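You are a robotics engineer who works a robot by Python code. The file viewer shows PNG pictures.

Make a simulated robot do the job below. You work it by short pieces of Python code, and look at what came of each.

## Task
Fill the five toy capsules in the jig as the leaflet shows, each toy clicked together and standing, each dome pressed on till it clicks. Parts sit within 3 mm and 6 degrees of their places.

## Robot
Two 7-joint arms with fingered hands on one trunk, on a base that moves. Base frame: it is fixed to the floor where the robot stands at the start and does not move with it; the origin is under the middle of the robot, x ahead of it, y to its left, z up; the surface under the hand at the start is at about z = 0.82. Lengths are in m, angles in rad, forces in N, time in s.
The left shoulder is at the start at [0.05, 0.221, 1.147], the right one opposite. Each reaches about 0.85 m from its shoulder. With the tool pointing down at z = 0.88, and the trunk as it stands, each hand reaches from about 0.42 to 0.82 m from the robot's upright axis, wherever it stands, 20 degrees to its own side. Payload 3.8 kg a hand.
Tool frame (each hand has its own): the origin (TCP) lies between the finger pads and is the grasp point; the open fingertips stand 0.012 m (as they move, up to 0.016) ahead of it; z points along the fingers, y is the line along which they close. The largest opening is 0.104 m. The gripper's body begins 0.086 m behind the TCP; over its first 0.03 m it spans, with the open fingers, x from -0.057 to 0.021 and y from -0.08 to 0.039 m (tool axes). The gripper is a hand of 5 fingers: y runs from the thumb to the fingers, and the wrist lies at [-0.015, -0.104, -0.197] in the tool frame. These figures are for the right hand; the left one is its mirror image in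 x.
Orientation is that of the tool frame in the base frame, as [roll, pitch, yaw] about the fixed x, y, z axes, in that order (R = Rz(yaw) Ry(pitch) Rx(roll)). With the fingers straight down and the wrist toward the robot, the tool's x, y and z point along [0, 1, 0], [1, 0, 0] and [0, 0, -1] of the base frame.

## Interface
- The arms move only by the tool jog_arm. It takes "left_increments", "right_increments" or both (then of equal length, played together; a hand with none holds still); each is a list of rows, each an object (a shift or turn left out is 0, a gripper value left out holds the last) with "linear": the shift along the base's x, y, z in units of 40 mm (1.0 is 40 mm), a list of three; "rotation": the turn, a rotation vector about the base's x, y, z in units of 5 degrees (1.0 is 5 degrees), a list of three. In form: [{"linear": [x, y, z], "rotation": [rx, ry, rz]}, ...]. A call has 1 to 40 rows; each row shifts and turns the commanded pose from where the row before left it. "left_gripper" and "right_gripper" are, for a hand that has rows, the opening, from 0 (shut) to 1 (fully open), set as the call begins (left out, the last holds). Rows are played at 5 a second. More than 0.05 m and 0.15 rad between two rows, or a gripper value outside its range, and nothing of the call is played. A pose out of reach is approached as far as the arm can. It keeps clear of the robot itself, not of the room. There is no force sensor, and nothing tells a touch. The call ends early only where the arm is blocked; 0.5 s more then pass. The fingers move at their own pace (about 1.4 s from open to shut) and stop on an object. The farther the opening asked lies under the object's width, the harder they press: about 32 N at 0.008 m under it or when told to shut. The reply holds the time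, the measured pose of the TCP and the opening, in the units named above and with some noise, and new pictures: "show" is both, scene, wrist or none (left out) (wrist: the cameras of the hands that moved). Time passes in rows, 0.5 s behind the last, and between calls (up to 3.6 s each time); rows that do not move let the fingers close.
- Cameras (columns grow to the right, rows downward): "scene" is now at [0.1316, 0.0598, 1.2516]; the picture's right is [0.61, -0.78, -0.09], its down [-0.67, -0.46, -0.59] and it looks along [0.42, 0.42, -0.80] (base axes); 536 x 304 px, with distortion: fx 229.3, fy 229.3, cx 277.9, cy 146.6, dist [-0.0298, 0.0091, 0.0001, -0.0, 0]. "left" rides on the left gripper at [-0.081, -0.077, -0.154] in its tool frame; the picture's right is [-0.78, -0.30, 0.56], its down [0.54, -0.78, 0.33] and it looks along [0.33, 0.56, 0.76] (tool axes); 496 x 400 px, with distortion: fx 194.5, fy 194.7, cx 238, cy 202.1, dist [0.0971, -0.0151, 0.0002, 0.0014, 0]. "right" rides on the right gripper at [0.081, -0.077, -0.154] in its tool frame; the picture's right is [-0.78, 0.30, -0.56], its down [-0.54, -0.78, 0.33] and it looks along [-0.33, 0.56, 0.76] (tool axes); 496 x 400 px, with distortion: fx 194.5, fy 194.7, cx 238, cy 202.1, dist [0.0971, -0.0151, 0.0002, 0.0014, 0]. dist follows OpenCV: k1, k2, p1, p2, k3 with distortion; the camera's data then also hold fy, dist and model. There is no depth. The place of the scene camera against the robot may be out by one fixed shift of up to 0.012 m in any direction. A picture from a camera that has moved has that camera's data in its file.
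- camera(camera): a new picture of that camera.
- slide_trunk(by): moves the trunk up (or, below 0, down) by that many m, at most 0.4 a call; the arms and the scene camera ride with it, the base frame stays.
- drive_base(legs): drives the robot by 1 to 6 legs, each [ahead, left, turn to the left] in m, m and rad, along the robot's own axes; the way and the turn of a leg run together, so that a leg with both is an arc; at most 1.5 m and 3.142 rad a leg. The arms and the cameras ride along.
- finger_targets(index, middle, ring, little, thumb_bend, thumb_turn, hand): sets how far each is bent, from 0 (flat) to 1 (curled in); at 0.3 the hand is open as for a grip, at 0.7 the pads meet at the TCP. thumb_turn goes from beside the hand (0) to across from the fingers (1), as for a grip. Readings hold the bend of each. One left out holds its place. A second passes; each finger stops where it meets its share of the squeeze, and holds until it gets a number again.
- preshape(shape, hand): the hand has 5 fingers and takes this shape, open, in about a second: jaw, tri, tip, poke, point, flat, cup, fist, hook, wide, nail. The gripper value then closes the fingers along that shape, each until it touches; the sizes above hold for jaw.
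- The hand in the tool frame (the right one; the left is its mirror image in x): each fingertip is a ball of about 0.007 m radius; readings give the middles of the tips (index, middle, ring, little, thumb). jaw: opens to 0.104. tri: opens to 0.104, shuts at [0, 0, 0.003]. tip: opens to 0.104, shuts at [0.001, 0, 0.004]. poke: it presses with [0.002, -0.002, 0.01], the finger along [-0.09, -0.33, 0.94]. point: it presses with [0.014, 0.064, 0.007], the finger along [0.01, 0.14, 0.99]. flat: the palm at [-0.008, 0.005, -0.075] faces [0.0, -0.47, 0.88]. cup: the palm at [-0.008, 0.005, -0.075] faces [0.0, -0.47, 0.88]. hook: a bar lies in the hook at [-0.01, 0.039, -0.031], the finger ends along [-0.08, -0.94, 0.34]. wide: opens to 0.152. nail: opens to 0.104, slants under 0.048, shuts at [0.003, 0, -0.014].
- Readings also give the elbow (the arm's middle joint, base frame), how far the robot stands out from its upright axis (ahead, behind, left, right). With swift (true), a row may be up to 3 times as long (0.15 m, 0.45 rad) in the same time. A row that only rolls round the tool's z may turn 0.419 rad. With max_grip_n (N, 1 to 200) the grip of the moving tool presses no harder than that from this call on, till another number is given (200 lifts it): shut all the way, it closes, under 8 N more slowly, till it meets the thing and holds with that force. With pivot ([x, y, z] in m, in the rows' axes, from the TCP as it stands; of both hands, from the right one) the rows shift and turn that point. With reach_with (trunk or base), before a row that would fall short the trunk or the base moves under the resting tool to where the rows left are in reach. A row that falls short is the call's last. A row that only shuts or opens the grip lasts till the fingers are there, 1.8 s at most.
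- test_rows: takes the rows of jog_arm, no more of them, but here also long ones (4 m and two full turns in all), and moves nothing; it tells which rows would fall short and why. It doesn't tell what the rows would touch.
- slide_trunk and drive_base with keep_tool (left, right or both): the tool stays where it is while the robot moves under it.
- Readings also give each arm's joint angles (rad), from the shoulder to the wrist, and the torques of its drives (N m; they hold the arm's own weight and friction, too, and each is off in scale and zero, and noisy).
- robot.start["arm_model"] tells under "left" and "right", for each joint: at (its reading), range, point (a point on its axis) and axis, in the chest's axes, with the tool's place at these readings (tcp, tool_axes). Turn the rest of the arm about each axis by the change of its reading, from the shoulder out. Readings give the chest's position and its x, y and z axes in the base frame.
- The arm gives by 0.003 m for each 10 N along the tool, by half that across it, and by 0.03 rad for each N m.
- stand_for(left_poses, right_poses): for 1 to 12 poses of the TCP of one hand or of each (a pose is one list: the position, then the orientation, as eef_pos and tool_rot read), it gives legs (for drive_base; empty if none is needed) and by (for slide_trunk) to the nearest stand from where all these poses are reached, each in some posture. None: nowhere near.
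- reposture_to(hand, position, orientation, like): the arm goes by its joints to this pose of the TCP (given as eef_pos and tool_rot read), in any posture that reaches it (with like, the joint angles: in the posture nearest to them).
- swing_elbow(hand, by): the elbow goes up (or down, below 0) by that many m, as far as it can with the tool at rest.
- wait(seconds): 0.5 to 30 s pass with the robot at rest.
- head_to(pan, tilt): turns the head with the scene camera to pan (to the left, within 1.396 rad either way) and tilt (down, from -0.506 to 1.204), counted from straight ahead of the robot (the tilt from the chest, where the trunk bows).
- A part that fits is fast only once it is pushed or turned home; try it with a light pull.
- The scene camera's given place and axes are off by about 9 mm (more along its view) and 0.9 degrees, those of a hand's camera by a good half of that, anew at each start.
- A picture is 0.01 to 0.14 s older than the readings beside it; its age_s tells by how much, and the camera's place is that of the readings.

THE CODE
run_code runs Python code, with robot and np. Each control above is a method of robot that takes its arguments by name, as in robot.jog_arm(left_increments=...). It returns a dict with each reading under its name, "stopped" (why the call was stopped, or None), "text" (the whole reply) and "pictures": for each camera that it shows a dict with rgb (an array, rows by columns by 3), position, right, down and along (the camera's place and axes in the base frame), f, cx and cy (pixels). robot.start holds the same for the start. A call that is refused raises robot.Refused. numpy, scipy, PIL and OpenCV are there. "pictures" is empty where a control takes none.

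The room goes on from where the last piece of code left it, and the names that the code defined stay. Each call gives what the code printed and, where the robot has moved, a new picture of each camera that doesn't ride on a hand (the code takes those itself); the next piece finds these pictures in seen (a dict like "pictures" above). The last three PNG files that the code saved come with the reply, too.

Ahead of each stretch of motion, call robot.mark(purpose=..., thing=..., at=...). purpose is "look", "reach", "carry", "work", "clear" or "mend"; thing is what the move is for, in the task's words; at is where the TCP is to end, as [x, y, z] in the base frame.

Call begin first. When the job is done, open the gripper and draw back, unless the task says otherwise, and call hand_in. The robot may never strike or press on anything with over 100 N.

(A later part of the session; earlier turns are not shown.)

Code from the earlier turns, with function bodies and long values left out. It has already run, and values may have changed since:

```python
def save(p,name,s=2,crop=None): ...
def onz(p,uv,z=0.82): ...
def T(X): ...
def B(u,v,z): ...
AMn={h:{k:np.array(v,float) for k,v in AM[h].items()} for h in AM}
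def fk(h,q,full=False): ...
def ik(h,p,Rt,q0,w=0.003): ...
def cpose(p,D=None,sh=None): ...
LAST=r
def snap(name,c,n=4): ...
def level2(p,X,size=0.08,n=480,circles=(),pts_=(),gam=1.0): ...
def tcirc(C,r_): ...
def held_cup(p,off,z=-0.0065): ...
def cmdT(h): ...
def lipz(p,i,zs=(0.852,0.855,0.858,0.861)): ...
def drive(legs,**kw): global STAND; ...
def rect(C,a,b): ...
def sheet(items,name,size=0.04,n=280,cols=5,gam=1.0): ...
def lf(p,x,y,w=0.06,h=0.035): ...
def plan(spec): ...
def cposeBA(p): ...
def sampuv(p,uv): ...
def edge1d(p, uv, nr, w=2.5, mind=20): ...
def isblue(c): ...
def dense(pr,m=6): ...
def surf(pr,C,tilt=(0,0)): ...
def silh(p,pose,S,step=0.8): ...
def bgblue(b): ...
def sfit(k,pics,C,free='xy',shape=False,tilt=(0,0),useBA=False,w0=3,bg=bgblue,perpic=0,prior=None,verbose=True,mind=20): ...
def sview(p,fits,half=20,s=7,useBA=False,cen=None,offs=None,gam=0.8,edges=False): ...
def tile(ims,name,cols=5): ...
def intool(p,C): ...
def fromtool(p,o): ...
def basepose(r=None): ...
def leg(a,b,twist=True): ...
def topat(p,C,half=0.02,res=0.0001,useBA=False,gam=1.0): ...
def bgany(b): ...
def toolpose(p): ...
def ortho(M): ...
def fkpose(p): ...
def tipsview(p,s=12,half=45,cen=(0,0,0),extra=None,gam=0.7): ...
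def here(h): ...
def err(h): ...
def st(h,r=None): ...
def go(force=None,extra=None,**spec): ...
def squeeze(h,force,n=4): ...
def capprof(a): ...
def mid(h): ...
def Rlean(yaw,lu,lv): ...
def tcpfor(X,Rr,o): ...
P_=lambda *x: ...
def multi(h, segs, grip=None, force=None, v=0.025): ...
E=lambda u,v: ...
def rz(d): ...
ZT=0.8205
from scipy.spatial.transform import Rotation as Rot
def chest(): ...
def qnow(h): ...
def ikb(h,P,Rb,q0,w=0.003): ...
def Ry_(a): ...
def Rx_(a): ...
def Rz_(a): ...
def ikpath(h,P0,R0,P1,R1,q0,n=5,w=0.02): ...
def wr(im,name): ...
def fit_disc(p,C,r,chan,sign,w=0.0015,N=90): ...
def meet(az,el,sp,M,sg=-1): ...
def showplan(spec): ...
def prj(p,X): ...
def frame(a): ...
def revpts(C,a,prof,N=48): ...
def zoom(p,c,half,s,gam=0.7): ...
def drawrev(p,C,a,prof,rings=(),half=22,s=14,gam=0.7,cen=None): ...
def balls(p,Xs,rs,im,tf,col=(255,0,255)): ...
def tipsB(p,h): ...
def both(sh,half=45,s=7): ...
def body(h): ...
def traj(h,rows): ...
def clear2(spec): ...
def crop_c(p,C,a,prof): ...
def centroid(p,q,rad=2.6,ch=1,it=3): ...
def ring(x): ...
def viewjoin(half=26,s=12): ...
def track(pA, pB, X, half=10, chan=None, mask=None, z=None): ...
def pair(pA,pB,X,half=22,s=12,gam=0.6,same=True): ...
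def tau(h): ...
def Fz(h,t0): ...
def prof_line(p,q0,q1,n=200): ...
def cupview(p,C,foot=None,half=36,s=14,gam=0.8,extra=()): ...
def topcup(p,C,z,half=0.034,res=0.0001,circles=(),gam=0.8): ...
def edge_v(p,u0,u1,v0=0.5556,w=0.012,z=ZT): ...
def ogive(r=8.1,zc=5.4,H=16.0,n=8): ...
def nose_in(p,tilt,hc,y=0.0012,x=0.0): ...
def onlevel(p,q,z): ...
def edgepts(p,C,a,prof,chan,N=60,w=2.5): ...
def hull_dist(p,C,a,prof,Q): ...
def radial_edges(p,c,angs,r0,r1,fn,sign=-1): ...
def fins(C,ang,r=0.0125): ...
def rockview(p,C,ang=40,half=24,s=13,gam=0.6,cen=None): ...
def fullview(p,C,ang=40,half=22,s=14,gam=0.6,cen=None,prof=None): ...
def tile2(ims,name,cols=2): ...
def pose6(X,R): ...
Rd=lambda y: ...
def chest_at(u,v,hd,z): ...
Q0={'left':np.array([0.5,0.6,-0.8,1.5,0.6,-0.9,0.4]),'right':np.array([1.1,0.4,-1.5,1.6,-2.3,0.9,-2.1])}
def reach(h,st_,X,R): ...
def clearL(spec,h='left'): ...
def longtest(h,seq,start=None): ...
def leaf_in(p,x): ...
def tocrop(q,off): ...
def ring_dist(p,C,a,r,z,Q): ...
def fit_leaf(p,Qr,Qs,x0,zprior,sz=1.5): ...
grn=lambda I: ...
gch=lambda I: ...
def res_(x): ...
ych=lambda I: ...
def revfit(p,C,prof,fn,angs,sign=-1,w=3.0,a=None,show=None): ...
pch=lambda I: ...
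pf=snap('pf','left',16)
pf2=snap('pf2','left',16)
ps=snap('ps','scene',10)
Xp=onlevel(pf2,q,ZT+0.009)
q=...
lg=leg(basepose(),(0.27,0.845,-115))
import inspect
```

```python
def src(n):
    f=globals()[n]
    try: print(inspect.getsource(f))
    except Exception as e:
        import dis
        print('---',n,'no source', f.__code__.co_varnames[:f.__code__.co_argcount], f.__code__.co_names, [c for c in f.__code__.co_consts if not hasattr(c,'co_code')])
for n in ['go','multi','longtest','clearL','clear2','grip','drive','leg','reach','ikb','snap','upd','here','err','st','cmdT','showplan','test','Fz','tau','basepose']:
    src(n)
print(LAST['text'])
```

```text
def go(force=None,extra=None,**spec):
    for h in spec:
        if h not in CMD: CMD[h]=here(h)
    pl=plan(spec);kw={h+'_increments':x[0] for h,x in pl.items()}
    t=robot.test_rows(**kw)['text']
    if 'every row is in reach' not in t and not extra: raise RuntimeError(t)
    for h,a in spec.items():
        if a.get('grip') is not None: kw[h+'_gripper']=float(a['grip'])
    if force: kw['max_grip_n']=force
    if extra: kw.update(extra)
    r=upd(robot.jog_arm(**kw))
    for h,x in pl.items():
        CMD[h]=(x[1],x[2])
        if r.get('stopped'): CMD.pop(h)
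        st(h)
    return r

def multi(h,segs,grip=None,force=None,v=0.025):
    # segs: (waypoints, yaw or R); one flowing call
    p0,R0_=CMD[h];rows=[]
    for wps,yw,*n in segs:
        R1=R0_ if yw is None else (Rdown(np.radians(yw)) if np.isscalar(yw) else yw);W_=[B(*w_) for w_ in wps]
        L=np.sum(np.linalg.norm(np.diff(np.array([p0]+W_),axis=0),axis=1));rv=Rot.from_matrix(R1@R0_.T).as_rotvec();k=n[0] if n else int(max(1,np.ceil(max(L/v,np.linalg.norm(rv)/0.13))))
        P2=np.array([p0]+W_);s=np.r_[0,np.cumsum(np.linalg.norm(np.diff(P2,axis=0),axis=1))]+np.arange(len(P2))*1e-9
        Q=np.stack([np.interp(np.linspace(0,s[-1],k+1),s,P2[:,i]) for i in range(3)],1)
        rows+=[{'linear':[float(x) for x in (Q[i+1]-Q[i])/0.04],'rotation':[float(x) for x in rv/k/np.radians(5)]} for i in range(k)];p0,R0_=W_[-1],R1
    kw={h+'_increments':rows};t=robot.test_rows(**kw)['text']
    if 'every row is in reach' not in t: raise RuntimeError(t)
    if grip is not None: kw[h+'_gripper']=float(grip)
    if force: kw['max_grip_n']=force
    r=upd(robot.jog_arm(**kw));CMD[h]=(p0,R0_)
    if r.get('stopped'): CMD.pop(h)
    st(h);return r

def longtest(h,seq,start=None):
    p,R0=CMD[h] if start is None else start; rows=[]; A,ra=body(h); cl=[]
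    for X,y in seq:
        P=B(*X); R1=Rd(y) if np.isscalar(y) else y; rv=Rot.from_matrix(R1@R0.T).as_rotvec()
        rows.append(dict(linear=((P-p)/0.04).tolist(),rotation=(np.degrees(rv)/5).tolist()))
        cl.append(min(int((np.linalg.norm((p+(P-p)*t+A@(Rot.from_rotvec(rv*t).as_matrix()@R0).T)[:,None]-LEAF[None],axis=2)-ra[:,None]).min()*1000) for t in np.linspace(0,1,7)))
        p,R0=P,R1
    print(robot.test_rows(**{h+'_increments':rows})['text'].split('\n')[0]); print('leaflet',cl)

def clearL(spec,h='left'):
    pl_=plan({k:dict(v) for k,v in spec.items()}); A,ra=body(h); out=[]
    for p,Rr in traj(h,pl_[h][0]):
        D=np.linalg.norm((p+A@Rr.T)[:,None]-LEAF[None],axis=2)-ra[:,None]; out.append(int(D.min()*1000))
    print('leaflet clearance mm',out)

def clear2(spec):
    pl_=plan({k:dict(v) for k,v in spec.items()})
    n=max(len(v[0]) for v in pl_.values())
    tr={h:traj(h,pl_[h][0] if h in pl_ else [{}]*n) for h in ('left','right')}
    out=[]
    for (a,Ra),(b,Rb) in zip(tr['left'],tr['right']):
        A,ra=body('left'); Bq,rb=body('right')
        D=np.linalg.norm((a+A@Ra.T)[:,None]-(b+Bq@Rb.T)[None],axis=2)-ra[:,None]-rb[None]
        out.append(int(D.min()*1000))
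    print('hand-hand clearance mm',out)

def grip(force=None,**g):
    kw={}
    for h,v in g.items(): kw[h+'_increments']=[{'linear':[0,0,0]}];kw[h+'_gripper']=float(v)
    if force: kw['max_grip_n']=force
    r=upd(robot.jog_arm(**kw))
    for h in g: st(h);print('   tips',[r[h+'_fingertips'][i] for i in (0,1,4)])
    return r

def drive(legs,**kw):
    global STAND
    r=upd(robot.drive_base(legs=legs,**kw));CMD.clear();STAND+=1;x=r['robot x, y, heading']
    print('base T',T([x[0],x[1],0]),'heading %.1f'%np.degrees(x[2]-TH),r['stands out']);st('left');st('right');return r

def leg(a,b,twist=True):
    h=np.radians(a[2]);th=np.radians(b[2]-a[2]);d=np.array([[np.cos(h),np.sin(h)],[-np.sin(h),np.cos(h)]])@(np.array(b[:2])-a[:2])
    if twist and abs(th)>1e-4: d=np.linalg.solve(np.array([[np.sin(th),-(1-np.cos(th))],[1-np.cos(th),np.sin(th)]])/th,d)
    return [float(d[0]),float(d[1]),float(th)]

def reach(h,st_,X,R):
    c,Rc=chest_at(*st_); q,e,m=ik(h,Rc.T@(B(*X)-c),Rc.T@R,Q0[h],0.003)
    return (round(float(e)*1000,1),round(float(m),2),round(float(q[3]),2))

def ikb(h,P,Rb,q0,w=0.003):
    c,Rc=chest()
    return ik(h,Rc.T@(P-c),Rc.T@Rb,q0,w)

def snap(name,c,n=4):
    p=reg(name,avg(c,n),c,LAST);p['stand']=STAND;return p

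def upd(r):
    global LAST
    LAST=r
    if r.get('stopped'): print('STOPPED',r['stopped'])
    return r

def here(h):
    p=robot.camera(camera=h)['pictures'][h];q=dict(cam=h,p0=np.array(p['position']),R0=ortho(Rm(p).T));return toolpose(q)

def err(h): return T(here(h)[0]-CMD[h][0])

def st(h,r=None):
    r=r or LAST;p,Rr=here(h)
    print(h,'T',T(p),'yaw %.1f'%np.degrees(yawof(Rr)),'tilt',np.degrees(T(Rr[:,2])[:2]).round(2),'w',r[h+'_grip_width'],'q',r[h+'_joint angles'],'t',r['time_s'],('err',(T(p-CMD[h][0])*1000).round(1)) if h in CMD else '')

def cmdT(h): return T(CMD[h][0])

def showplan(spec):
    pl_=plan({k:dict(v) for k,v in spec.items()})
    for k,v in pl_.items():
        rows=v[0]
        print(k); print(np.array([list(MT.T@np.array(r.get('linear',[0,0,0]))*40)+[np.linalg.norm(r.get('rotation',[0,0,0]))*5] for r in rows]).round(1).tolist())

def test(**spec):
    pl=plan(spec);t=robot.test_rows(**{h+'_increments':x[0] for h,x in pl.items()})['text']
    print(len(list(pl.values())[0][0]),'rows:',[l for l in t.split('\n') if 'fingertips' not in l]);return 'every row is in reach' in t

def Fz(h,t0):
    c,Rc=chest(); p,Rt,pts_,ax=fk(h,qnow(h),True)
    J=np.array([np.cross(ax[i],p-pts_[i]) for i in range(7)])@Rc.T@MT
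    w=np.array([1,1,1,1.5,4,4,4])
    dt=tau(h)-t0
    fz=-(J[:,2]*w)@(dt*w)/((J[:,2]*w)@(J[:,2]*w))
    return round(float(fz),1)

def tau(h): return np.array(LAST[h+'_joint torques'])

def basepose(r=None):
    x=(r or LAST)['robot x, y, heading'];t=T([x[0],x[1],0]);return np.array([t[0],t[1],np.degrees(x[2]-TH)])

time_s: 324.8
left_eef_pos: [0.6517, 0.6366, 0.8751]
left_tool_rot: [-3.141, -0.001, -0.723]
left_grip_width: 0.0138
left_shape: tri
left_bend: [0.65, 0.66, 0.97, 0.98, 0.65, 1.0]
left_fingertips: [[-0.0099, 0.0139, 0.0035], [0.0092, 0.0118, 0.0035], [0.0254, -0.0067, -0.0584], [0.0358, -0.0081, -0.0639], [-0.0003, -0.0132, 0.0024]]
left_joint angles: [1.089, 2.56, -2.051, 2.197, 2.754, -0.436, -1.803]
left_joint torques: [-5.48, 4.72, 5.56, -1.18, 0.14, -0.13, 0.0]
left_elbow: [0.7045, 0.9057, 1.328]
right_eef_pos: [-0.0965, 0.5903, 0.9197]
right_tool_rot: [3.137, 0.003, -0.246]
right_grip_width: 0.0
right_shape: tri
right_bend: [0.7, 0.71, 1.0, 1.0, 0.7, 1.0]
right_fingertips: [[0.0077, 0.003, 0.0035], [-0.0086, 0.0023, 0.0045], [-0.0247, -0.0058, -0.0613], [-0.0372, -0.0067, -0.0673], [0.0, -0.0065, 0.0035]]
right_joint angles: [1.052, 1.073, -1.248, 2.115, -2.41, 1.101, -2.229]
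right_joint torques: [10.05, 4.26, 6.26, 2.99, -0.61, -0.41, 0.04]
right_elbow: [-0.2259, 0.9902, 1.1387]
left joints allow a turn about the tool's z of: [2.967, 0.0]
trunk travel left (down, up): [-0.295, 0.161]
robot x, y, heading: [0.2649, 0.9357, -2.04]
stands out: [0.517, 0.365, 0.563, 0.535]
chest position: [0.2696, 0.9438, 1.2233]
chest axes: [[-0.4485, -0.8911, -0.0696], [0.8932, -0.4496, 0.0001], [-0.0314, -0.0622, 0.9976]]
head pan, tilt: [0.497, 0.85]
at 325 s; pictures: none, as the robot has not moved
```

```python
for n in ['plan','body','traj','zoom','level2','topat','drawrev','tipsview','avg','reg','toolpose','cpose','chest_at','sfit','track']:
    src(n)
ps=snap('s_res','scene'); pl=snap('l_res','left')
save(ps,'s_res',3); save(pl,'l_res',3)
```

```text
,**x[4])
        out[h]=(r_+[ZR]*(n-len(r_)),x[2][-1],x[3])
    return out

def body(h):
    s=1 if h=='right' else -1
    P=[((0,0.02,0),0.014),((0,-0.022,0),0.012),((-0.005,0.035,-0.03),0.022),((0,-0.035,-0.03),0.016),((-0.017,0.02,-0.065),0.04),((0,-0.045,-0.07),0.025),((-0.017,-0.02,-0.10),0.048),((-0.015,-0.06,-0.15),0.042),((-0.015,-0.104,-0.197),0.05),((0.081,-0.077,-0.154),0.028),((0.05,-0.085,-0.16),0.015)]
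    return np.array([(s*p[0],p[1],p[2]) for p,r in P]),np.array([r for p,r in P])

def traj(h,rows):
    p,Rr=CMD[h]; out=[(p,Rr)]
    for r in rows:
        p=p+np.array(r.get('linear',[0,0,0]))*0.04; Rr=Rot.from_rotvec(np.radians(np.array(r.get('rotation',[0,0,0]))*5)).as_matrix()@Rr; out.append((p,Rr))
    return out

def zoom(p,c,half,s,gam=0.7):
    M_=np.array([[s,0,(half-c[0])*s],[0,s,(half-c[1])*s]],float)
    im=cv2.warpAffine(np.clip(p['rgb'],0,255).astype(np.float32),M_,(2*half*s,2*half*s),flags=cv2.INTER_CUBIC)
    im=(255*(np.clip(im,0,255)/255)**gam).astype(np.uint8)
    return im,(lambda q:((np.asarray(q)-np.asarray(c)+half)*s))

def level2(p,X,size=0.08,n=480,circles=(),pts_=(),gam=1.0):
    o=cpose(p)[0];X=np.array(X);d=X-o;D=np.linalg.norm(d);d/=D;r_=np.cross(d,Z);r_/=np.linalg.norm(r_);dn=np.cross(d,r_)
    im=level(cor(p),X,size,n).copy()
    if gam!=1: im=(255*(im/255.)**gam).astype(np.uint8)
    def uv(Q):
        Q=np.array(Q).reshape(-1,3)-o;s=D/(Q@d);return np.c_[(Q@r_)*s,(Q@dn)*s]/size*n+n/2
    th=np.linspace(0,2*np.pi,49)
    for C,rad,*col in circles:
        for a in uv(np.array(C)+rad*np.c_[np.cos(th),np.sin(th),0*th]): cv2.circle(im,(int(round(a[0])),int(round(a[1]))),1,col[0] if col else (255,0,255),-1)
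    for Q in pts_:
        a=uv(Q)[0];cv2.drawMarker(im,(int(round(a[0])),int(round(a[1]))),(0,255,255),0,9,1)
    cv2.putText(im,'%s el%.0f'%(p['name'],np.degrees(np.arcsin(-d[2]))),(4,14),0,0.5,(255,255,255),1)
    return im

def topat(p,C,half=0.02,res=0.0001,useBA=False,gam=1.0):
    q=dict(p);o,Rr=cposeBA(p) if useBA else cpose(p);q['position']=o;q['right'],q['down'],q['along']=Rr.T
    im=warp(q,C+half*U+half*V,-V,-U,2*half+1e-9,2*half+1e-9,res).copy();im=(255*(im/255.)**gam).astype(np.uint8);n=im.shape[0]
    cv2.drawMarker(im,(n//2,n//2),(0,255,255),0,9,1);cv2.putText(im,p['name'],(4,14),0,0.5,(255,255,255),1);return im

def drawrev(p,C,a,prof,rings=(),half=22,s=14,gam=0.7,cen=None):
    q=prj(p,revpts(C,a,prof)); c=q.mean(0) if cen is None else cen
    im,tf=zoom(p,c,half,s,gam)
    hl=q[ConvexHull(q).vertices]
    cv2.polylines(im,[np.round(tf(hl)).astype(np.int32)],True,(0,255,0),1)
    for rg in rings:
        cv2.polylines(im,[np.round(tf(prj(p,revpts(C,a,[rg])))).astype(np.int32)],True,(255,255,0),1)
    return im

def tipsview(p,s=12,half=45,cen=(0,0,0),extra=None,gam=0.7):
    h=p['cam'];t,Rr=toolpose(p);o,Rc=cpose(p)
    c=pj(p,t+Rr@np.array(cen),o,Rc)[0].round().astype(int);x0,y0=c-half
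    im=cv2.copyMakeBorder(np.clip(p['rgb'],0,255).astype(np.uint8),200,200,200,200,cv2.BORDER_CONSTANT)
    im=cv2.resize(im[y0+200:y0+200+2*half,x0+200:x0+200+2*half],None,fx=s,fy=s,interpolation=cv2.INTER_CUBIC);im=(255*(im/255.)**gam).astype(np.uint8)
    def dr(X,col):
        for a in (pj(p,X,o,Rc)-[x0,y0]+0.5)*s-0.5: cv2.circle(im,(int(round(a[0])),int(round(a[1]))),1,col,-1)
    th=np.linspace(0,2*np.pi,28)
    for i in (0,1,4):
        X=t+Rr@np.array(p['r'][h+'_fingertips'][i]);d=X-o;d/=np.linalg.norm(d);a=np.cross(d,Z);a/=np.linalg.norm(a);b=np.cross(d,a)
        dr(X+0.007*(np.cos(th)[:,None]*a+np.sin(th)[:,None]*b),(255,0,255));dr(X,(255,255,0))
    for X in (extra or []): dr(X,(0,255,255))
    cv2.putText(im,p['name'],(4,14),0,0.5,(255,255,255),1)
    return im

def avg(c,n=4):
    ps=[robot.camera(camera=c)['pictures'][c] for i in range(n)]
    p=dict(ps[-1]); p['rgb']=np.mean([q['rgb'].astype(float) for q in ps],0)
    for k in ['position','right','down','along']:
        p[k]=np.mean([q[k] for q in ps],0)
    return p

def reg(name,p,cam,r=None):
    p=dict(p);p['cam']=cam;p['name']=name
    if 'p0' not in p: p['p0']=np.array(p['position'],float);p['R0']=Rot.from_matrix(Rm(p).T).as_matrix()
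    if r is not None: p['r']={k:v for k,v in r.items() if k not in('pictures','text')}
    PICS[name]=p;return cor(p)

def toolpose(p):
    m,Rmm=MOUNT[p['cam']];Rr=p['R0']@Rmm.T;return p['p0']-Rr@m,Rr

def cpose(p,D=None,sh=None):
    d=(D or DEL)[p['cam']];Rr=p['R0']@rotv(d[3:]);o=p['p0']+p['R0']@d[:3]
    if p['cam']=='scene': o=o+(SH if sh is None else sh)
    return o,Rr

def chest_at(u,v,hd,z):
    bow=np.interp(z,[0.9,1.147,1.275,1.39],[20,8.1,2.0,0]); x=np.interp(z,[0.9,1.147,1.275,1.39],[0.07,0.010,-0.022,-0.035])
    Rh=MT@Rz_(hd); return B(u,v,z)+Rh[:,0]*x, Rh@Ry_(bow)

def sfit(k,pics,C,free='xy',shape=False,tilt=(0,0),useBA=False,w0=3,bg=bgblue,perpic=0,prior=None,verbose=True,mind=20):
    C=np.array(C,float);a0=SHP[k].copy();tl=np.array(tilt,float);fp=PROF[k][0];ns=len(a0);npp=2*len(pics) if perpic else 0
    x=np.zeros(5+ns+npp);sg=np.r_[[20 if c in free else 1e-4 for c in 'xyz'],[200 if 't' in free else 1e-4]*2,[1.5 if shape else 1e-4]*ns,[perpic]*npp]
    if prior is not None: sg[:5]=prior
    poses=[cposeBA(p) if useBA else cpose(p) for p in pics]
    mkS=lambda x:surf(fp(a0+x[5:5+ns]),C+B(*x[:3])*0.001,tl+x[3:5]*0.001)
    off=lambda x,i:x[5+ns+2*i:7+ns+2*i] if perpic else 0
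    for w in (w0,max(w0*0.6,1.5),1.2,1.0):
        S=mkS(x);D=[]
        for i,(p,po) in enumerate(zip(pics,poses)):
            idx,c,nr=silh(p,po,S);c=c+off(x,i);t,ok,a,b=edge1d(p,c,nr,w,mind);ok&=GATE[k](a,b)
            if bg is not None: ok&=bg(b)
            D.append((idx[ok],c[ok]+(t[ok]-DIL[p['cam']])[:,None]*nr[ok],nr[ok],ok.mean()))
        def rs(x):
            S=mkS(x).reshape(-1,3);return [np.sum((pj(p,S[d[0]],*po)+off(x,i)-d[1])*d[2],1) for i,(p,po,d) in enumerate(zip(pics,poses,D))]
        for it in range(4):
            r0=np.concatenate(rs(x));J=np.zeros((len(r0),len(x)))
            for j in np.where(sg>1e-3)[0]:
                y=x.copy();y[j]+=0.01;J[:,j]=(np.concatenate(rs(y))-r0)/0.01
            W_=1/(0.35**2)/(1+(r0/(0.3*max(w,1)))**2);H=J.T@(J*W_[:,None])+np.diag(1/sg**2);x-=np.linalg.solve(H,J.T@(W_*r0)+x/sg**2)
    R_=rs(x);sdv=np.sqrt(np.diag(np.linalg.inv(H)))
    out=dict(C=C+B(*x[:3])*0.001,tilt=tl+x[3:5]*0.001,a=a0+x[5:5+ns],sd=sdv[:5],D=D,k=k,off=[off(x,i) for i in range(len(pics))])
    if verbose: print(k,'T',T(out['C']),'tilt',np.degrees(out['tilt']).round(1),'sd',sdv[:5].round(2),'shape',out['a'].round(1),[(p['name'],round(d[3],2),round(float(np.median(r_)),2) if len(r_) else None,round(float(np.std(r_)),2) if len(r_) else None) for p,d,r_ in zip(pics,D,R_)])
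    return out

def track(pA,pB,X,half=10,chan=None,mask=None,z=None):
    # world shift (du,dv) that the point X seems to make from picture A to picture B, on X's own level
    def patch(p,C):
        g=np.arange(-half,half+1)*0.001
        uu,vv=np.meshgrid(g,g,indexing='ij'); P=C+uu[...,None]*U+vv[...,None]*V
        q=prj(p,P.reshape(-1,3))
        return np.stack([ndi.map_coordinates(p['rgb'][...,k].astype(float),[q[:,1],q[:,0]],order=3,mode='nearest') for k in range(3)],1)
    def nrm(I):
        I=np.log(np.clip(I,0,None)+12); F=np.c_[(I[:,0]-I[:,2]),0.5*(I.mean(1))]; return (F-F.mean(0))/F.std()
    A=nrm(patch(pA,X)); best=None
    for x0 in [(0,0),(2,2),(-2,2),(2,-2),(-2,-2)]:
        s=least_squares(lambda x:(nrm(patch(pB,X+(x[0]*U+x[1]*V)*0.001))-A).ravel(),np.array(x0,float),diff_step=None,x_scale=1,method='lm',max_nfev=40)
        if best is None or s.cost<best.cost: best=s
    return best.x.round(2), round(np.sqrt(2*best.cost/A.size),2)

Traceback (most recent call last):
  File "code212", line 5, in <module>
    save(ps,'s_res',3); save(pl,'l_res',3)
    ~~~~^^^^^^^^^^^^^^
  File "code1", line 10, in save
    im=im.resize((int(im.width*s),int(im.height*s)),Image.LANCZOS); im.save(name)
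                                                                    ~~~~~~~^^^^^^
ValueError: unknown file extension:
at 325 s; pictures: none, as the robot has not moved
```

```python
save(ps,'s_res.png',3); save(pl,'l_res.png',3)
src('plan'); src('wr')
```

```text
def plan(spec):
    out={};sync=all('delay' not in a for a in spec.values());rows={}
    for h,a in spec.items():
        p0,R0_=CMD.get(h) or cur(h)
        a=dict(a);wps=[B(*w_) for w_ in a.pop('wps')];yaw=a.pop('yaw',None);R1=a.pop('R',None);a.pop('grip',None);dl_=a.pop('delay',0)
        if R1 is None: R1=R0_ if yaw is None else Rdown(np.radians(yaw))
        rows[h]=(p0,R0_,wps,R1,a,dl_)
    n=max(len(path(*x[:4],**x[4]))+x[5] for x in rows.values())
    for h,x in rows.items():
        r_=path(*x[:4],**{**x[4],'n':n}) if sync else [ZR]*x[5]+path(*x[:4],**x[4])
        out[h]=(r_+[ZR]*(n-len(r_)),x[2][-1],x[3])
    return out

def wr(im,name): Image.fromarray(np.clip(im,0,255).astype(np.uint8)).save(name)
at 325 s; pictures: s_res.png, l_res.png
```

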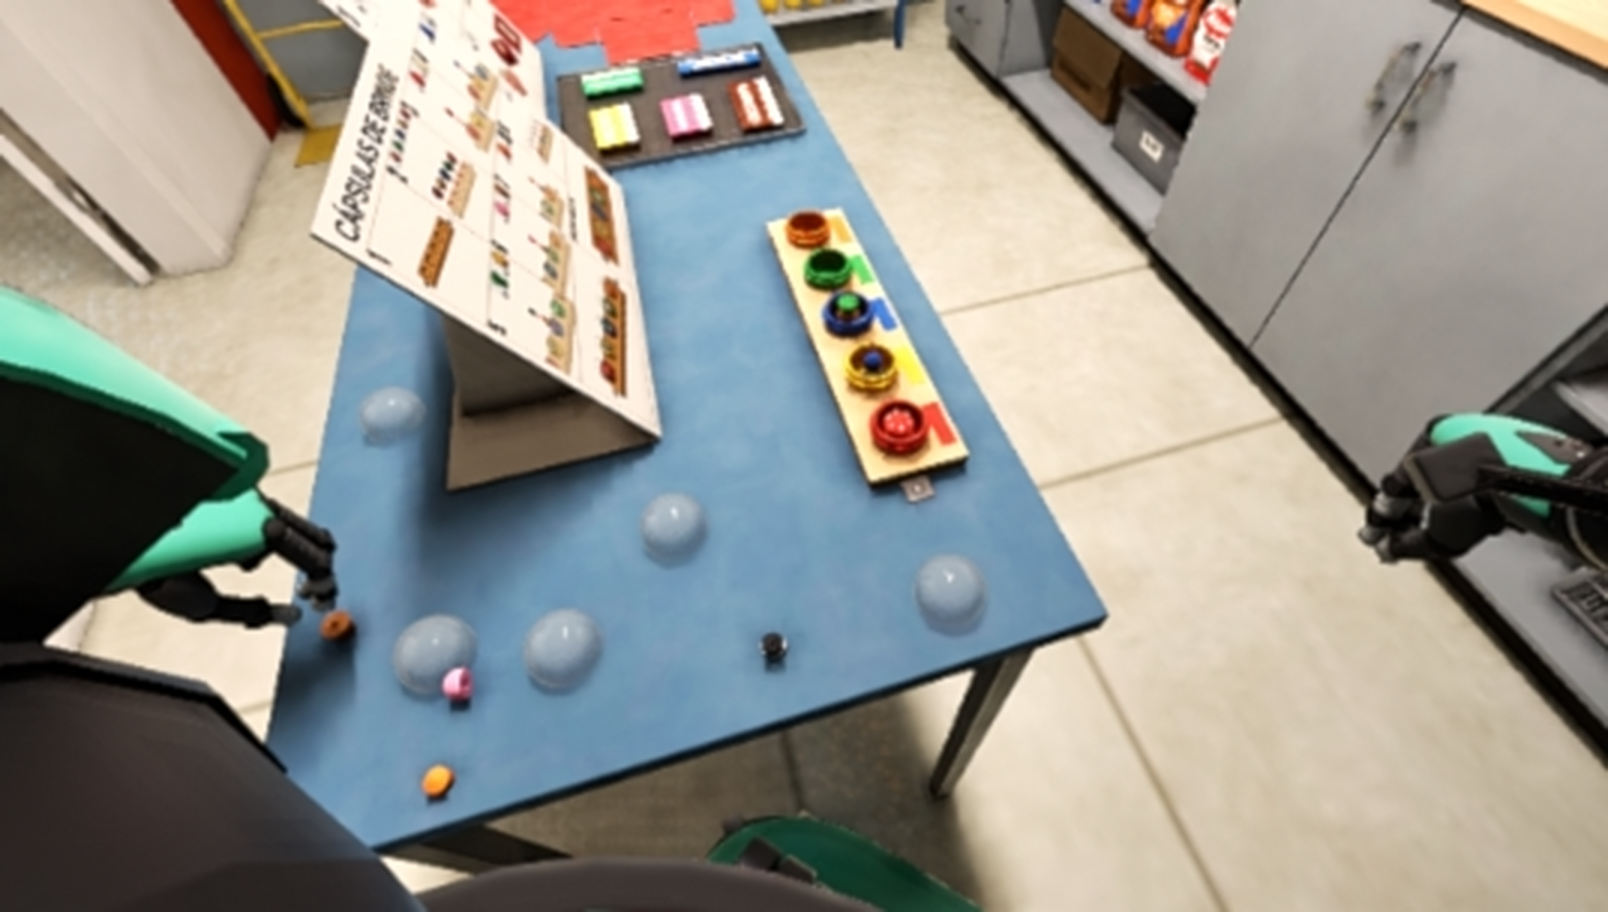

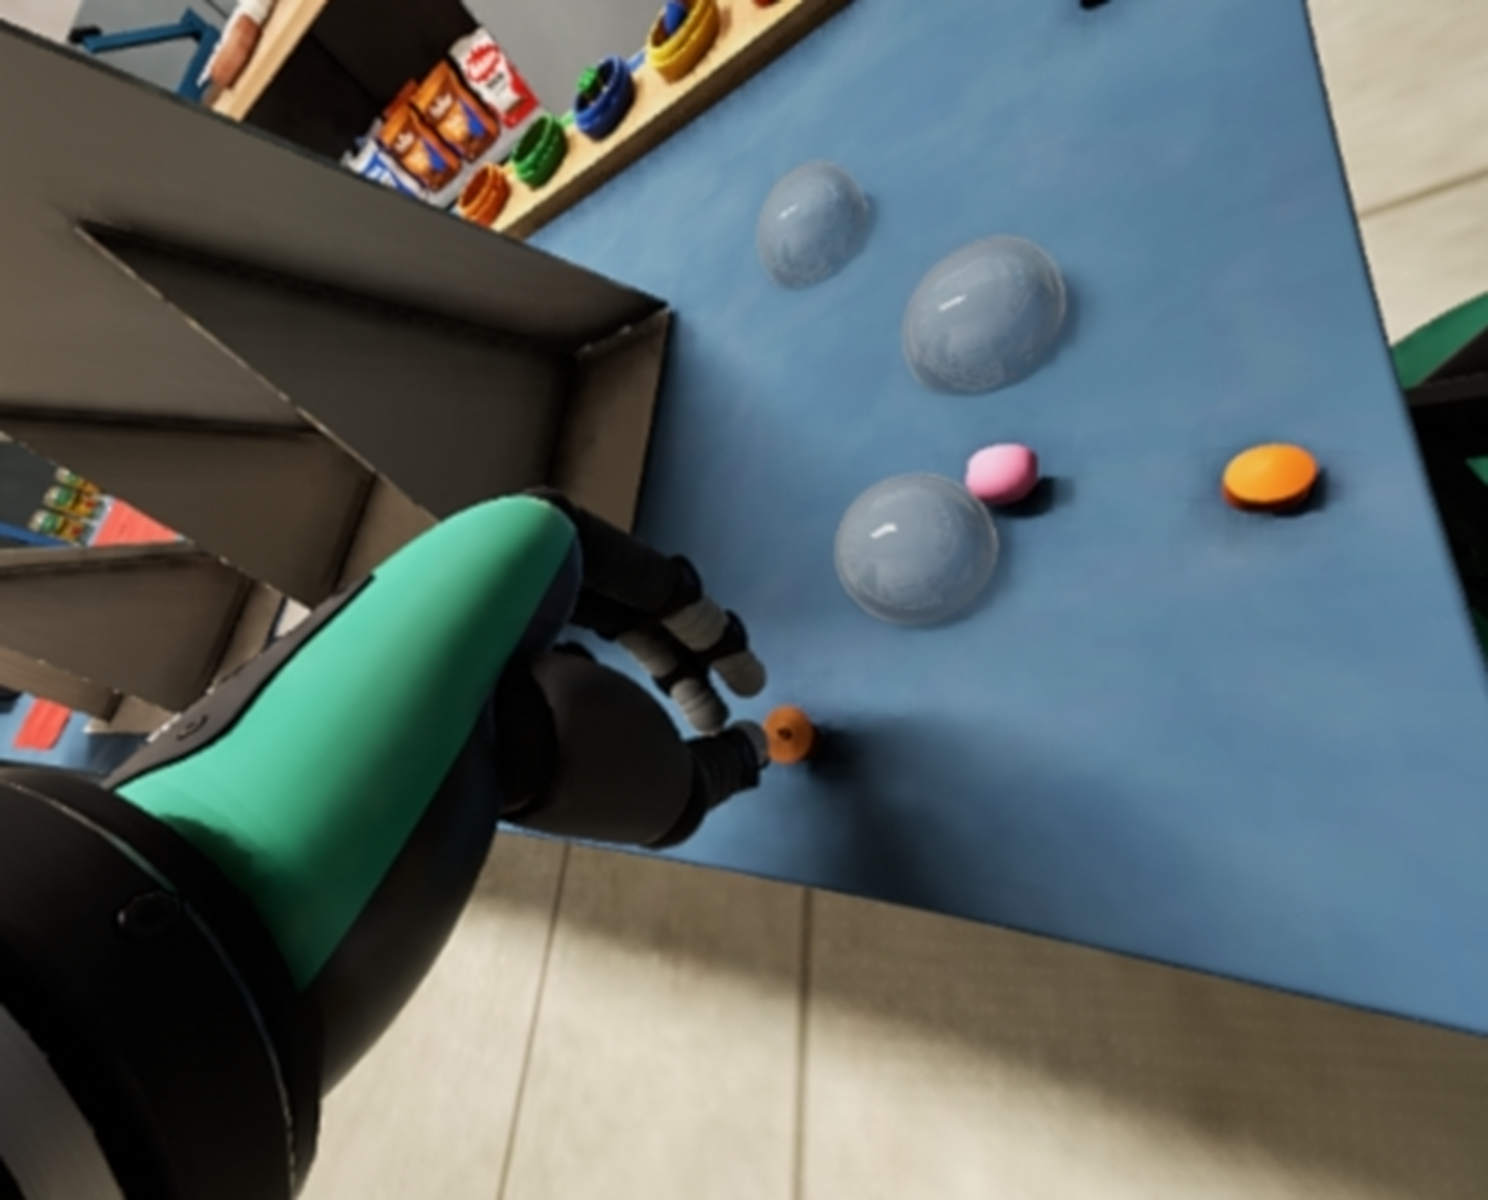

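```python
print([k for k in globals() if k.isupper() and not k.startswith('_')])
print(basepose())
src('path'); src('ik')
for N_ in [(0.27,0.845,-115),(0.27,0.86,-115),(0.30,0.86,-115),(0.33,0.86,-118)]:
    print(N_)
    for nm,X,ys in [('cone',(0.82,0.397,0.85),(-60,-90,-120)),('pink',(0.7234,0.4696,0.835),(-60,-95,-120)),('h3',(0.351,0.127,0.867),(-90,-120,-150)),('h4',(0.352,0.052,0.867),(-90,-120,-150)),('d5',(0.80,0.179,0.835),(-60,-90,-120)),('strp',(0.5,0.506,0.835),(-120,-150,-170)),('otop',(0.742,0.531,0.835),(-60,-90,-120))]:
        print('  ',nm,[reach('left',N_+(1.22,),X,Rd(y)) for y in ys])
```

```text
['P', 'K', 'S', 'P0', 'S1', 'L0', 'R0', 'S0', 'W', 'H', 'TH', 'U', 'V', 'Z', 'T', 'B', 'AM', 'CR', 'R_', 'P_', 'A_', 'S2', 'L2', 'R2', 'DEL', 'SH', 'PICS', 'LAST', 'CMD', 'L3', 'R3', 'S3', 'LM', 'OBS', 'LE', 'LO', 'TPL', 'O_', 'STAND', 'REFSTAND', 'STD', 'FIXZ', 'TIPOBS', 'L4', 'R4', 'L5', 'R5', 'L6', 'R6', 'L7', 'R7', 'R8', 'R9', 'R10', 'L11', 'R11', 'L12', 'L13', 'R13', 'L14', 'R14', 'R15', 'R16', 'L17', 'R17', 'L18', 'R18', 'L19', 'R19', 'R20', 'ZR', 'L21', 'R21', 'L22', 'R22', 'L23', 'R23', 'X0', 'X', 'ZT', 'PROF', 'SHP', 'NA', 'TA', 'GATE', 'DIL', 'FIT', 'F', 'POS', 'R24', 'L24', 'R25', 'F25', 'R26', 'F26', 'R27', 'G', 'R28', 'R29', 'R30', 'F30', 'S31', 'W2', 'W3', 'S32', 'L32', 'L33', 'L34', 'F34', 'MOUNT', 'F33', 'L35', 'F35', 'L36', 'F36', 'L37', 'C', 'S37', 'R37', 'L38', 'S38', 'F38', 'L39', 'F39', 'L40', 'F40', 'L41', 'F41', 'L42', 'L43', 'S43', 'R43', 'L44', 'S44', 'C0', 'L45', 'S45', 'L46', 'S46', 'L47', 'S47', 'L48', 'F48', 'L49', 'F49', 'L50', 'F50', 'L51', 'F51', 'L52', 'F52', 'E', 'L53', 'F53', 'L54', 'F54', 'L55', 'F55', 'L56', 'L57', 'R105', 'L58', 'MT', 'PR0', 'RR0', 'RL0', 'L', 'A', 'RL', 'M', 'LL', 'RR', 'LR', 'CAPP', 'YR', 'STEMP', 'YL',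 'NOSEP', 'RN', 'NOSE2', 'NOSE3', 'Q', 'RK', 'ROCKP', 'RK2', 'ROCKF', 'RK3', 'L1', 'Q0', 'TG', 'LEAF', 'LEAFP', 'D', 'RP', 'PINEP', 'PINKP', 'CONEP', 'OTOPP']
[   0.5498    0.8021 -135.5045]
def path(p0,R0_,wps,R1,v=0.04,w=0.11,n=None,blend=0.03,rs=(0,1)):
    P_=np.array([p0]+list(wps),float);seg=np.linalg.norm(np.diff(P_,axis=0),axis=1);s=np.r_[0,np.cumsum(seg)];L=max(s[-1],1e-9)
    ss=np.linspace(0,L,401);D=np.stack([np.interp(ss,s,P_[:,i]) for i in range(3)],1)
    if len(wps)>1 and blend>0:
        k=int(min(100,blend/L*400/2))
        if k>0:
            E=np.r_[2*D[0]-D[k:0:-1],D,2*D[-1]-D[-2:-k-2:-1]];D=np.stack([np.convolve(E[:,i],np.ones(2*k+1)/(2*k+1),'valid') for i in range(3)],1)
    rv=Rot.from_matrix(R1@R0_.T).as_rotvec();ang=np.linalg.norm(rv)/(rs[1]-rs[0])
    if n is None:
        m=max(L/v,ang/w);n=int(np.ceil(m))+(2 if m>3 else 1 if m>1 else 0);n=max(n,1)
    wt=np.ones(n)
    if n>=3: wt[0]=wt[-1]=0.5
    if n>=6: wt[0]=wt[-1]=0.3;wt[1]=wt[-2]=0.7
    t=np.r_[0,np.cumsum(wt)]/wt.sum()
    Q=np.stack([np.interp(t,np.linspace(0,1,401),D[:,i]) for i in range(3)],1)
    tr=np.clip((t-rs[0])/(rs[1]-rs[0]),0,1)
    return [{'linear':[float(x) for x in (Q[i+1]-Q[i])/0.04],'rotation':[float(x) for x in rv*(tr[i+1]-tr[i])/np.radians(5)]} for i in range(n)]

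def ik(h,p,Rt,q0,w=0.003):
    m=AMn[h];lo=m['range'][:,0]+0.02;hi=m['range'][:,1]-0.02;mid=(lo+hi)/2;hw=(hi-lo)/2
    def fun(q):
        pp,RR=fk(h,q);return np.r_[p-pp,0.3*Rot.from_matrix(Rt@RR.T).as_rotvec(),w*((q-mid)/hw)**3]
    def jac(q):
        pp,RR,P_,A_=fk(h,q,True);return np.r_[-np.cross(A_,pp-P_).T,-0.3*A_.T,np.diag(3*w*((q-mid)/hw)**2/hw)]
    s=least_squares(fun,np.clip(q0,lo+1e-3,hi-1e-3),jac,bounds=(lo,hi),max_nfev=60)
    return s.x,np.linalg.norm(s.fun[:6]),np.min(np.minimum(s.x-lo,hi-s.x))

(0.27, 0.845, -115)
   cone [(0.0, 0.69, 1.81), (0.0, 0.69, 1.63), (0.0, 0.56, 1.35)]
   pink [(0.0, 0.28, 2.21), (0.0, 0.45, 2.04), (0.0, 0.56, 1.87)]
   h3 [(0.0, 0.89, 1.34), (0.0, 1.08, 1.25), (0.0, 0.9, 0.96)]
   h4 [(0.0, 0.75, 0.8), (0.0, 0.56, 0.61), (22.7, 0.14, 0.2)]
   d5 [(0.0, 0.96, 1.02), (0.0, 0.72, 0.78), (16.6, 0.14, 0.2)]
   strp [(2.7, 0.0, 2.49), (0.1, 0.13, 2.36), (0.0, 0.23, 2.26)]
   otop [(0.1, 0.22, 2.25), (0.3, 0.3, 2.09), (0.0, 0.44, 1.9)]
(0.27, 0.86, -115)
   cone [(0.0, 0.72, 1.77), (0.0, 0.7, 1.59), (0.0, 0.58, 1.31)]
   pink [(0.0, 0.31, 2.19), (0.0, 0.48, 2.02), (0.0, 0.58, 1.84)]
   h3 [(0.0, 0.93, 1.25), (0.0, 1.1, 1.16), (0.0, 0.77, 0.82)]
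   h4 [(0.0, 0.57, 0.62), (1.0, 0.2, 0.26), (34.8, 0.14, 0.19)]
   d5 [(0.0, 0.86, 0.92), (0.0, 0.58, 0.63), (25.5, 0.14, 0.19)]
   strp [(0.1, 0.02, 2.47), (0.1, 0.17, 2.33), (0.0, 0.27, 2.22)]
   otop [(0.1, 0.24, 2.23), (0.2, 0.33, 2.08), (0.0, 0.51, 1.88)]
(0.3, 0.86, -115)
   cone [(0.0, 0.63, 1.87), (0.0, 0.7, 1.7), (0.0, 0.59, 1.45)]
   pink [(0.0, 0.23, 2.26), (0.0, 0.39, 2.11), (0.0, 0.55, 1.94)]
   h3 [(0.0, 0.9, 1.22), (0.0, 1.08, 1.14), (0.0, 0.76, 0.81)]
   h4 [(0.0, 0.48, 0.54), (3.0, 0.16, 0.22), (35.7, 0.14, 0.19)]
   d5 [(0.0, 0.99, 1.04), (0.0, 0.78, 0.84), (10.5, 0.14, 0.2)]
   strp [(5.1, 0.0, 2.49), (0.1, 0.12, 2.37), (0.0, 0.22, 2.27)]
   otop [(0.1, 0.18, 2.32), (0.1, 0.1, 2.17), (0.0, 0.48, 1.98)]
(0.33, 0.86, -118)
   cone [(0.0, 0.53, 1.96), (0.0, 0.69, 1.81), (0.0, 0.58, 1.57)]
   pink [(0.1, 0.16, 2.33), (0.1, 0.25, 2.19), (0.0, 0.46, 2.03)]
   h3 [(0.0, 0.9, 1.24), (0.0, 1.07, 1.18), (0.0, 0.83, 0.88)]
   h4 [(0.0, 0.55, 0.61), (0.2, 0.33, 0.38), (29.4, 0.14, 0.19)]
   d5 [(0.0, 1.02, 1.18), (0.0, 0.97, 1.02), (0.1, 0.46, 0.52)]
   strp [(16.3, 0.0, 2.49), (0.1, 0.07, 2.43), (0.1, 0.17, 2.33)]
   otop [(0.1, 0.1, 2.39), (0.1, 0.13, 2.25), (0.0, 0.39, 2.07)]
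at 325 s; pictures: none, as the robot has not moved
```

```python
np.set_printoptions(precision=3,suppress=True,linewidth=200)
print(AMn['left']['range'].T); print(Q0)
def ikst(h,st_,X,R,q0):
    c,Rc=chest_at(*st_); q,e,m=ik(h,Rc.T@(B(*X)-c),Rc.T@R,q0,0.003)
    p,Rt,pts_,ax=fk(h,q,True)
    return q.round(2),round(e*1000,1),round(m,2),T(c+Rc@pts_[3]).round(3)
N=(0.27,0.845,-115,1.223)
qn=np.array(LAST['left_joint angles'])
for X,y in [((0.82,0.397,0.875),-150),((0.82,0.397,0.875),-120),((0.82,0.397,0.875),-95),((0.7234,0.4696,0.835),-95),((0.7234,0.4696,0.835),-120),((0.351,0.127,0.867),-95)]:
    print(X,y,ikst('left',N,X,Rd(y),qn),ikst('left',N,X,Rd(y),Q0['left']))
# continuous path with keep_tool
q=qn.copy()
for t in np.linspace(0,1,9):
    s_=(0.55+(0.27-0.55)*t,0.802+0.043*t,-135.5+20.5*t,1.223)
    r_=ikst('left',s_,(0.82,0.397,0.875),Rd(-150),q); q=r_[0]; print(t,r_)
```

```text
[[-1.152 -0.401 -2.566  0.035 -2.862 -2.007 -3.002]
 [ 2.967  2.566  2.566  2.513  2.862  2.007  3.002]]
{'left': array([ 0.5,  0.6, -0.8,  1.5,  0.6, -0.9,  0.4]), 'right': array([ 1.1,  0.4, -1.5,  1.6, -2.3,  0.9, -2.1])}
(0.82, 0.397, 0.875) -150 (array([ 2.07,  2.07, -2.13,  1.08,  2.14, -1.35, -1.7 ]), np.float64(0.0), np.float64(0.41), array([0.743, 0.702, 1.157])) (array([-0.56,  0.9 ,  1.09,  1.08,  1.6 , -1.62, -1.61]), np.float64(0.0), np.float64(0.36), array([0.715, 0.696, 1.083]))
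(0.82, 0.397, 0.875) -120 (array([ 1.86,  2.24, -2.03,  1.39,  2.11, -0.93, -1.19]), np.float64(0.0), np.float64(0.3), array([0.745, 0.76 , 1.173])) (array([-0.49,  0.65,  1.24,  1.39,  1.34, -1.46, -1.1 ]), np.float64(0.0), np.float64(0.53), array([0.684, 0.738, 1.034]))
(0.82, 0.397, 0.875) -95 (array([ 1.53,  2.27, -1.98,  1.62,  2.06, -0.49, -0.65]), np.float64(0.0), np.float64(0.28), array([0.747, 0.773, 1.229])) (array([-0.42,  0.48,  1.27,  1.62,  1.05, -1.35, -0.67]), np.float64(0.0), np.float64(0.63), array([0.649, 0.755, 1.   ]))
(0.7234, 0.4696, 0.835) -95 (array([ 0.07,  2.15, -1.52,  2.03,  1.81,  0.58,  0.17]), np.float64(0.0), np.float64(0.4), array([0.693, 0.612, 1.355])) (array([-0.53,  0.08,  1.21,  2.03,  0.98, -1.28, -0.62]), np.float64(0.0), np.float64(0.46), array([0.57 , 0.845, 0.978]))
(0.7234, 0.4696, 0.835) -120 (array([ 1.5 ,  2.38, -2.12,  1.87,  2.28, -0.5 , -1.24]), np.float64(0.1), np.float64(0.16), array([0.738, 0.807, 1.234])) (array([-0.57,  0.24,  1.2 ,  1.87,  1.25, -1.42, -1.03]), np.float64(0.0), np.float64(0.56), array([0.612, 0.828, 0.993]))
(0.351, 0.127, 0.867) -95 (array([ 1.13,  0.95, -1.26,  1.33,  0.8 , -0.93,  0.92]), np.float64(0.1), np.float64(1.06), array([0.585, 0.474, 1.132])) (array([ 0.91,  0.88, -0.92,  1.33,  0.68, -1.02,  0.8 ]), np.float64(0.0), np.float64(0.96), array([0.578, 0.487, 1.097]))
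0.0 (array([ 1.06,  2.55, -2.05,  2.2 ,  2.84, -0.42, -1.88]), np.float64(1.7), np.float64(0.0), array([0.953, 0.628, 1.336]))
0.125 (array([ 1.17,  2.55, -2.03,  2.1 ,  2.66, -0.54, -1.74]), np.float64(0.1), np.float64(0.0), array([0.933, 0.66 , 1.313]))
0.25 (array([ 1.31,  2.54, -2.02,  2.  ,  2.48, -0.68, -1.62]), np.float64(0.1), np.float64(0.01), array([0.912, 0.69 , 1.282]))
0.375 (array([ 1.4 ,  2.49, -2.01,  1.88,  2.43, -0.78, -1.61]), np.float64(0.1), np.float64(0.06), array([0.888, 0.704, 1.262]))
0.5 (array([ 1.5 ,  2.43, -2.  ,  1.75,  2.36, -0.9 , -1.59]), np.float64(0.1), np.float64(0.11), array([0.862, 0.716, 1.237]))
0.625 (array([ 1.63,  2.37, -2.  ,  1.62,  2.29, -1.02, -1.58]), np.float64(0.0), np.float64(0.18), array([0.835, 0.723, 1.211]))
0.75 (array([ 1.77,  2.29, -2.01,  1.46,  2.22, -1.14, -1.59]), np.float64(0.0), np.float64(0.26), array([0.806, 0.724, 1.186]))
0.875 (array([ 1.92,  2.19, -2.05,  1.29,  2.16, -1.25, -1.63]), np.float64(0.0), np.float64(0.35), array([0.775, 0.718, 1.167]))
1.0 (array([ 2.07,  2.07, -2.13,  1.08,  2.14, -1.35, -1.7 ]), np.float64(0.0), np.float64(0.41), array([0.743, 0.702, 1.157]))
at 325 s; pictures: none, as the robot has not moved
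```

```python
def selfmotion(h,st_,X,R,q0,sgn,n=120,step=0.05):
    c,Rc=chest_at(*st_); P_=Rc.T@(B(*X)-c); Rt=Rc.T@R
    m=AMn[h]; q=np.array(q0,float); out=[]; prev=None
    for i in range(n):
        for it in range(4):
            p,RR,pts_,ax=fk(h,q,True); J=np.r_[np.cross(ax,p-pts_).T,ax.T]
            e=np.r_[P_-p,Rot.from_matrix(Rt@RR.T).as_rotvec()]; q=q+np.linalg.pinv(J)@e
        p,RR,pts_,ax=fk(h,q,True); J=np.r_[np.cross(ax,p-pts_).T,ax.T]
        nv=np.linalg.svd(J)[2][-1]
        if prev is None:
            dz=(Rc@(fk(h,q+0.01*nv,True)[2][3]-pts_[3]))[2]; nv*=np.sign(dz)*sgn
        elif nv@prev<0: nv=-nv
        prev=nv; mg=np.min(np.minimum(q-m['range'][:,0],m['range'][:,1]-q))
        out.append(np.r_[q,T(c+Rc@pts_[3]),mg]); q=q+step*nv
    return np.array(out)
Qs=(0.5498,0.802,-135.5,1.223)
print(AMn['left']['axis'][:3] if 'axis' in AMn['left'] else AMn['left'].keys())
print('at Q'); print(selfmotion('left',Qs,(0.82,0.397,0.875),Rd(-150),qn,-1,n=140)[::10])
print('at N'); print(selfmotion('left',N,(0.82,0.397,0.875),Rd(-150),[2.07,2.07,-2.13,1.08,2.14,-1.35,-1.7],-1,n=140)[::10])
print('at N pink'); print(selfmotion('left',N,(0.7234,0.4696,0.89),Rd(-95),[0.07,2.15,-1.52,2.03,1.81,0.58,0.17],-1,n=140)[::10])
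```

```text
[[ 0.    -1.    -0.   ]
 [ 0.992  0.    -0.123]
 [ 0.062 -0.861  0.505]]
at Q
[[ 1.096  2.57  -2.055  2.203  2.755 -0.436 -1.808  0.955  0.638  1.33  -0.004]
 [ 1.269  2.651 -2.077  2.203  2.403 -0.519 -1.523  0.962  0.672  1.298 -0.086]
 [ 1.492  2.764 -2.08   2.203  2.079 -0.685 -1.292  0.961  0.712  1.247 -0.199]
 [ 1.766  2.905 -2.046  2.203  1.813 -0.935 -1.157  0.944  0.748  1.174 -0.34 ]
 [ 2.067  3.044 -1.967  2.203  1.602 -1.229 -1.111  0.906  0.765  1.093 -0.479]
 [ 2.379  3.155 -1.849  2.203  1.414 -1.529 -1.13   0.851  0.754  1.019 -0.589]
 [ 2.696  3.222 -1.706  2.203  1.219 -1.813 -1.204  0.789  0.719  0.964 -0.656]
 [ 3.004  3.241 -1.556  2.203  0.993 -2.062 -1.338  0.728  0.667  0.933 -0.675]
 [ 3.284  3.218 -1.421  2.203  0.719 -2.255 -1.538  0.677  0.608  0.927 -0.652]
 [ 3.524  3.168 -1.313  2.203  0.405 -2.373 -1.792  0.64   0.552  0.939 -0.602]
 [ 3.732  3.103 -1.228  2.203  0.07  -2.42  -2.076  0.615  0.501  0.962 -0.765]
 [ 3.931  3.025 -1.16   2.203 -0.269 -2.401 -2.365  0.598  0.454  0.995 -0.964]
 [ 4.145  2.925 -1.103  2.203 -0.597 -2.311 -2.638  0.591  0.409  1.041 -1.178]
 [ 4.395  2.797 -1.066  2.203 -0.894 -2.143 -2.866  0.598  0.367  1.105 -1.428]]
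at N
[[ 2.073  2.071 -2.131  1.078  2.143 -1.348 -1.698  0.743  0.702  1.157  0.434]
 [ 2.391  2.173 -2.099  1.078  1.817 -1.508 -1.628  0.729  0.703  1.111  0.393]
 [ 2.69   2.269 -2.018  1.078  1.485 -1.691 -1.614  0.707  0.689  1.069  0.277]
 [ 2.971  2.348 -1.906  1.078  1.141 -1.868 -1.661  0.679  0.66   1.038 -0.004]
 [ 3.235  2.402 -1.781  1.078  0.782 -2.013 -1.77   0.651  0.623  1.024 -0.268]
 [ 3.48   2.429 -1.655  1.078  0.408 -2.106 -1.925  0.627  0.584  1.026 -0.513]
 [ 3.712  2.433 -1.531  1.078  0.026 -2.14  -2.107  0.61   0.548  1.041 -0.745]
 [ 3.945  2.415 -1.409  1.078 -0.357 -2.114 -2.29   0.598  0.516  1.068 -0.978]
 [ 4.189  2.375 -1.289  1.078 -0.732 -2.029 -2.45   0.595  0.491  1.105 -1.222]
 [ 4.452  2.31  -1.173  1.078 -1.092 -1.891 -2.565  0.601  0.477  1.151 -1.485]
 [ 4.738  2.222 -1.077  1.078 -1.435 -1.717 -2.622  0.616  0.478  1.198 -1.771]
 [ 5.048  2.12  -1.018  1.078 -1.762 -1.537 -2.617  0.64   0.495  1.239 -2.08 ]
 [ 5.383  2.02  -1.019  1.078 -2.075 -1.378 -2.559  0.665  0.522  1.266 -2.416]
 [ 5.745  1.938 -1.095  1.078 -2.365 -1.261 -2.467  0.689  0.553  1.278 -2.778]]
at N pink
[[ 0.073  2.338 -1.523  2.131  1.667  0.567  0.344  0.665  0.624  1.402  0.227]
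 [ 0.452  2.346 -1.678  2.131  1.514  0.328  0.333  0.695  0.691  1.39   0.219]
 [ 0.74   2.381 -1.789  2.131  1.231  0.143  0.492  0.711  0.741  1.367  0.185]
 [ 0.844  2.399 -1.825  2.131  0.868  0.081  0.809  0.715  0.76   1.356  0.167]
 [ 0.888  2.408 -1.84   2.131  0.507  0.061  1.15   0.717  0.767  1.351  0.158]
 [ 0.918  2.414 -1.85   2.131  0.147  0.054  1.496  0.718  0.772  1.347  0.152]
 [ 0.945  2.42  -1.858  2.131 -0.212  0.055  1.843  0.718  0.777  1.344  0.146]
 [ 0.975  2.427 -1.868  2.131 -0.571  0.063  2.189  0.719  0.782  1.339  0.139]
 [ 1.023  2.438 -1.882  2.131 -0.933  0.087  2.529  0.72   0.79   1.333  0.127]
 [ 1.141  2.469 -1.914  2.131 -1.296  0.166  2.834  0.722  0.81   1.314  0.096]
 [ 1.435  2.563 -1.973  2.131 -1.565  0.396  2.95   0.718  0.853  1.258  0.002]
 [ 1.776  2.696 -1.997  2.131 -1.728  0.689  2.907  0.698  0.886  1.176 -0.13 ]
 [ 2.109  2.833 -1.97   2.131 -1.874  0.988  2.813  0.661  0.89   1.09  -0.267]
 [ 2.437  2.955 -1.899  2.131 -2.029  1.274  2.687  0.612  0.863  1.013 -0.389]]
at 325 s; pictures: none, as the robot has not moved
```

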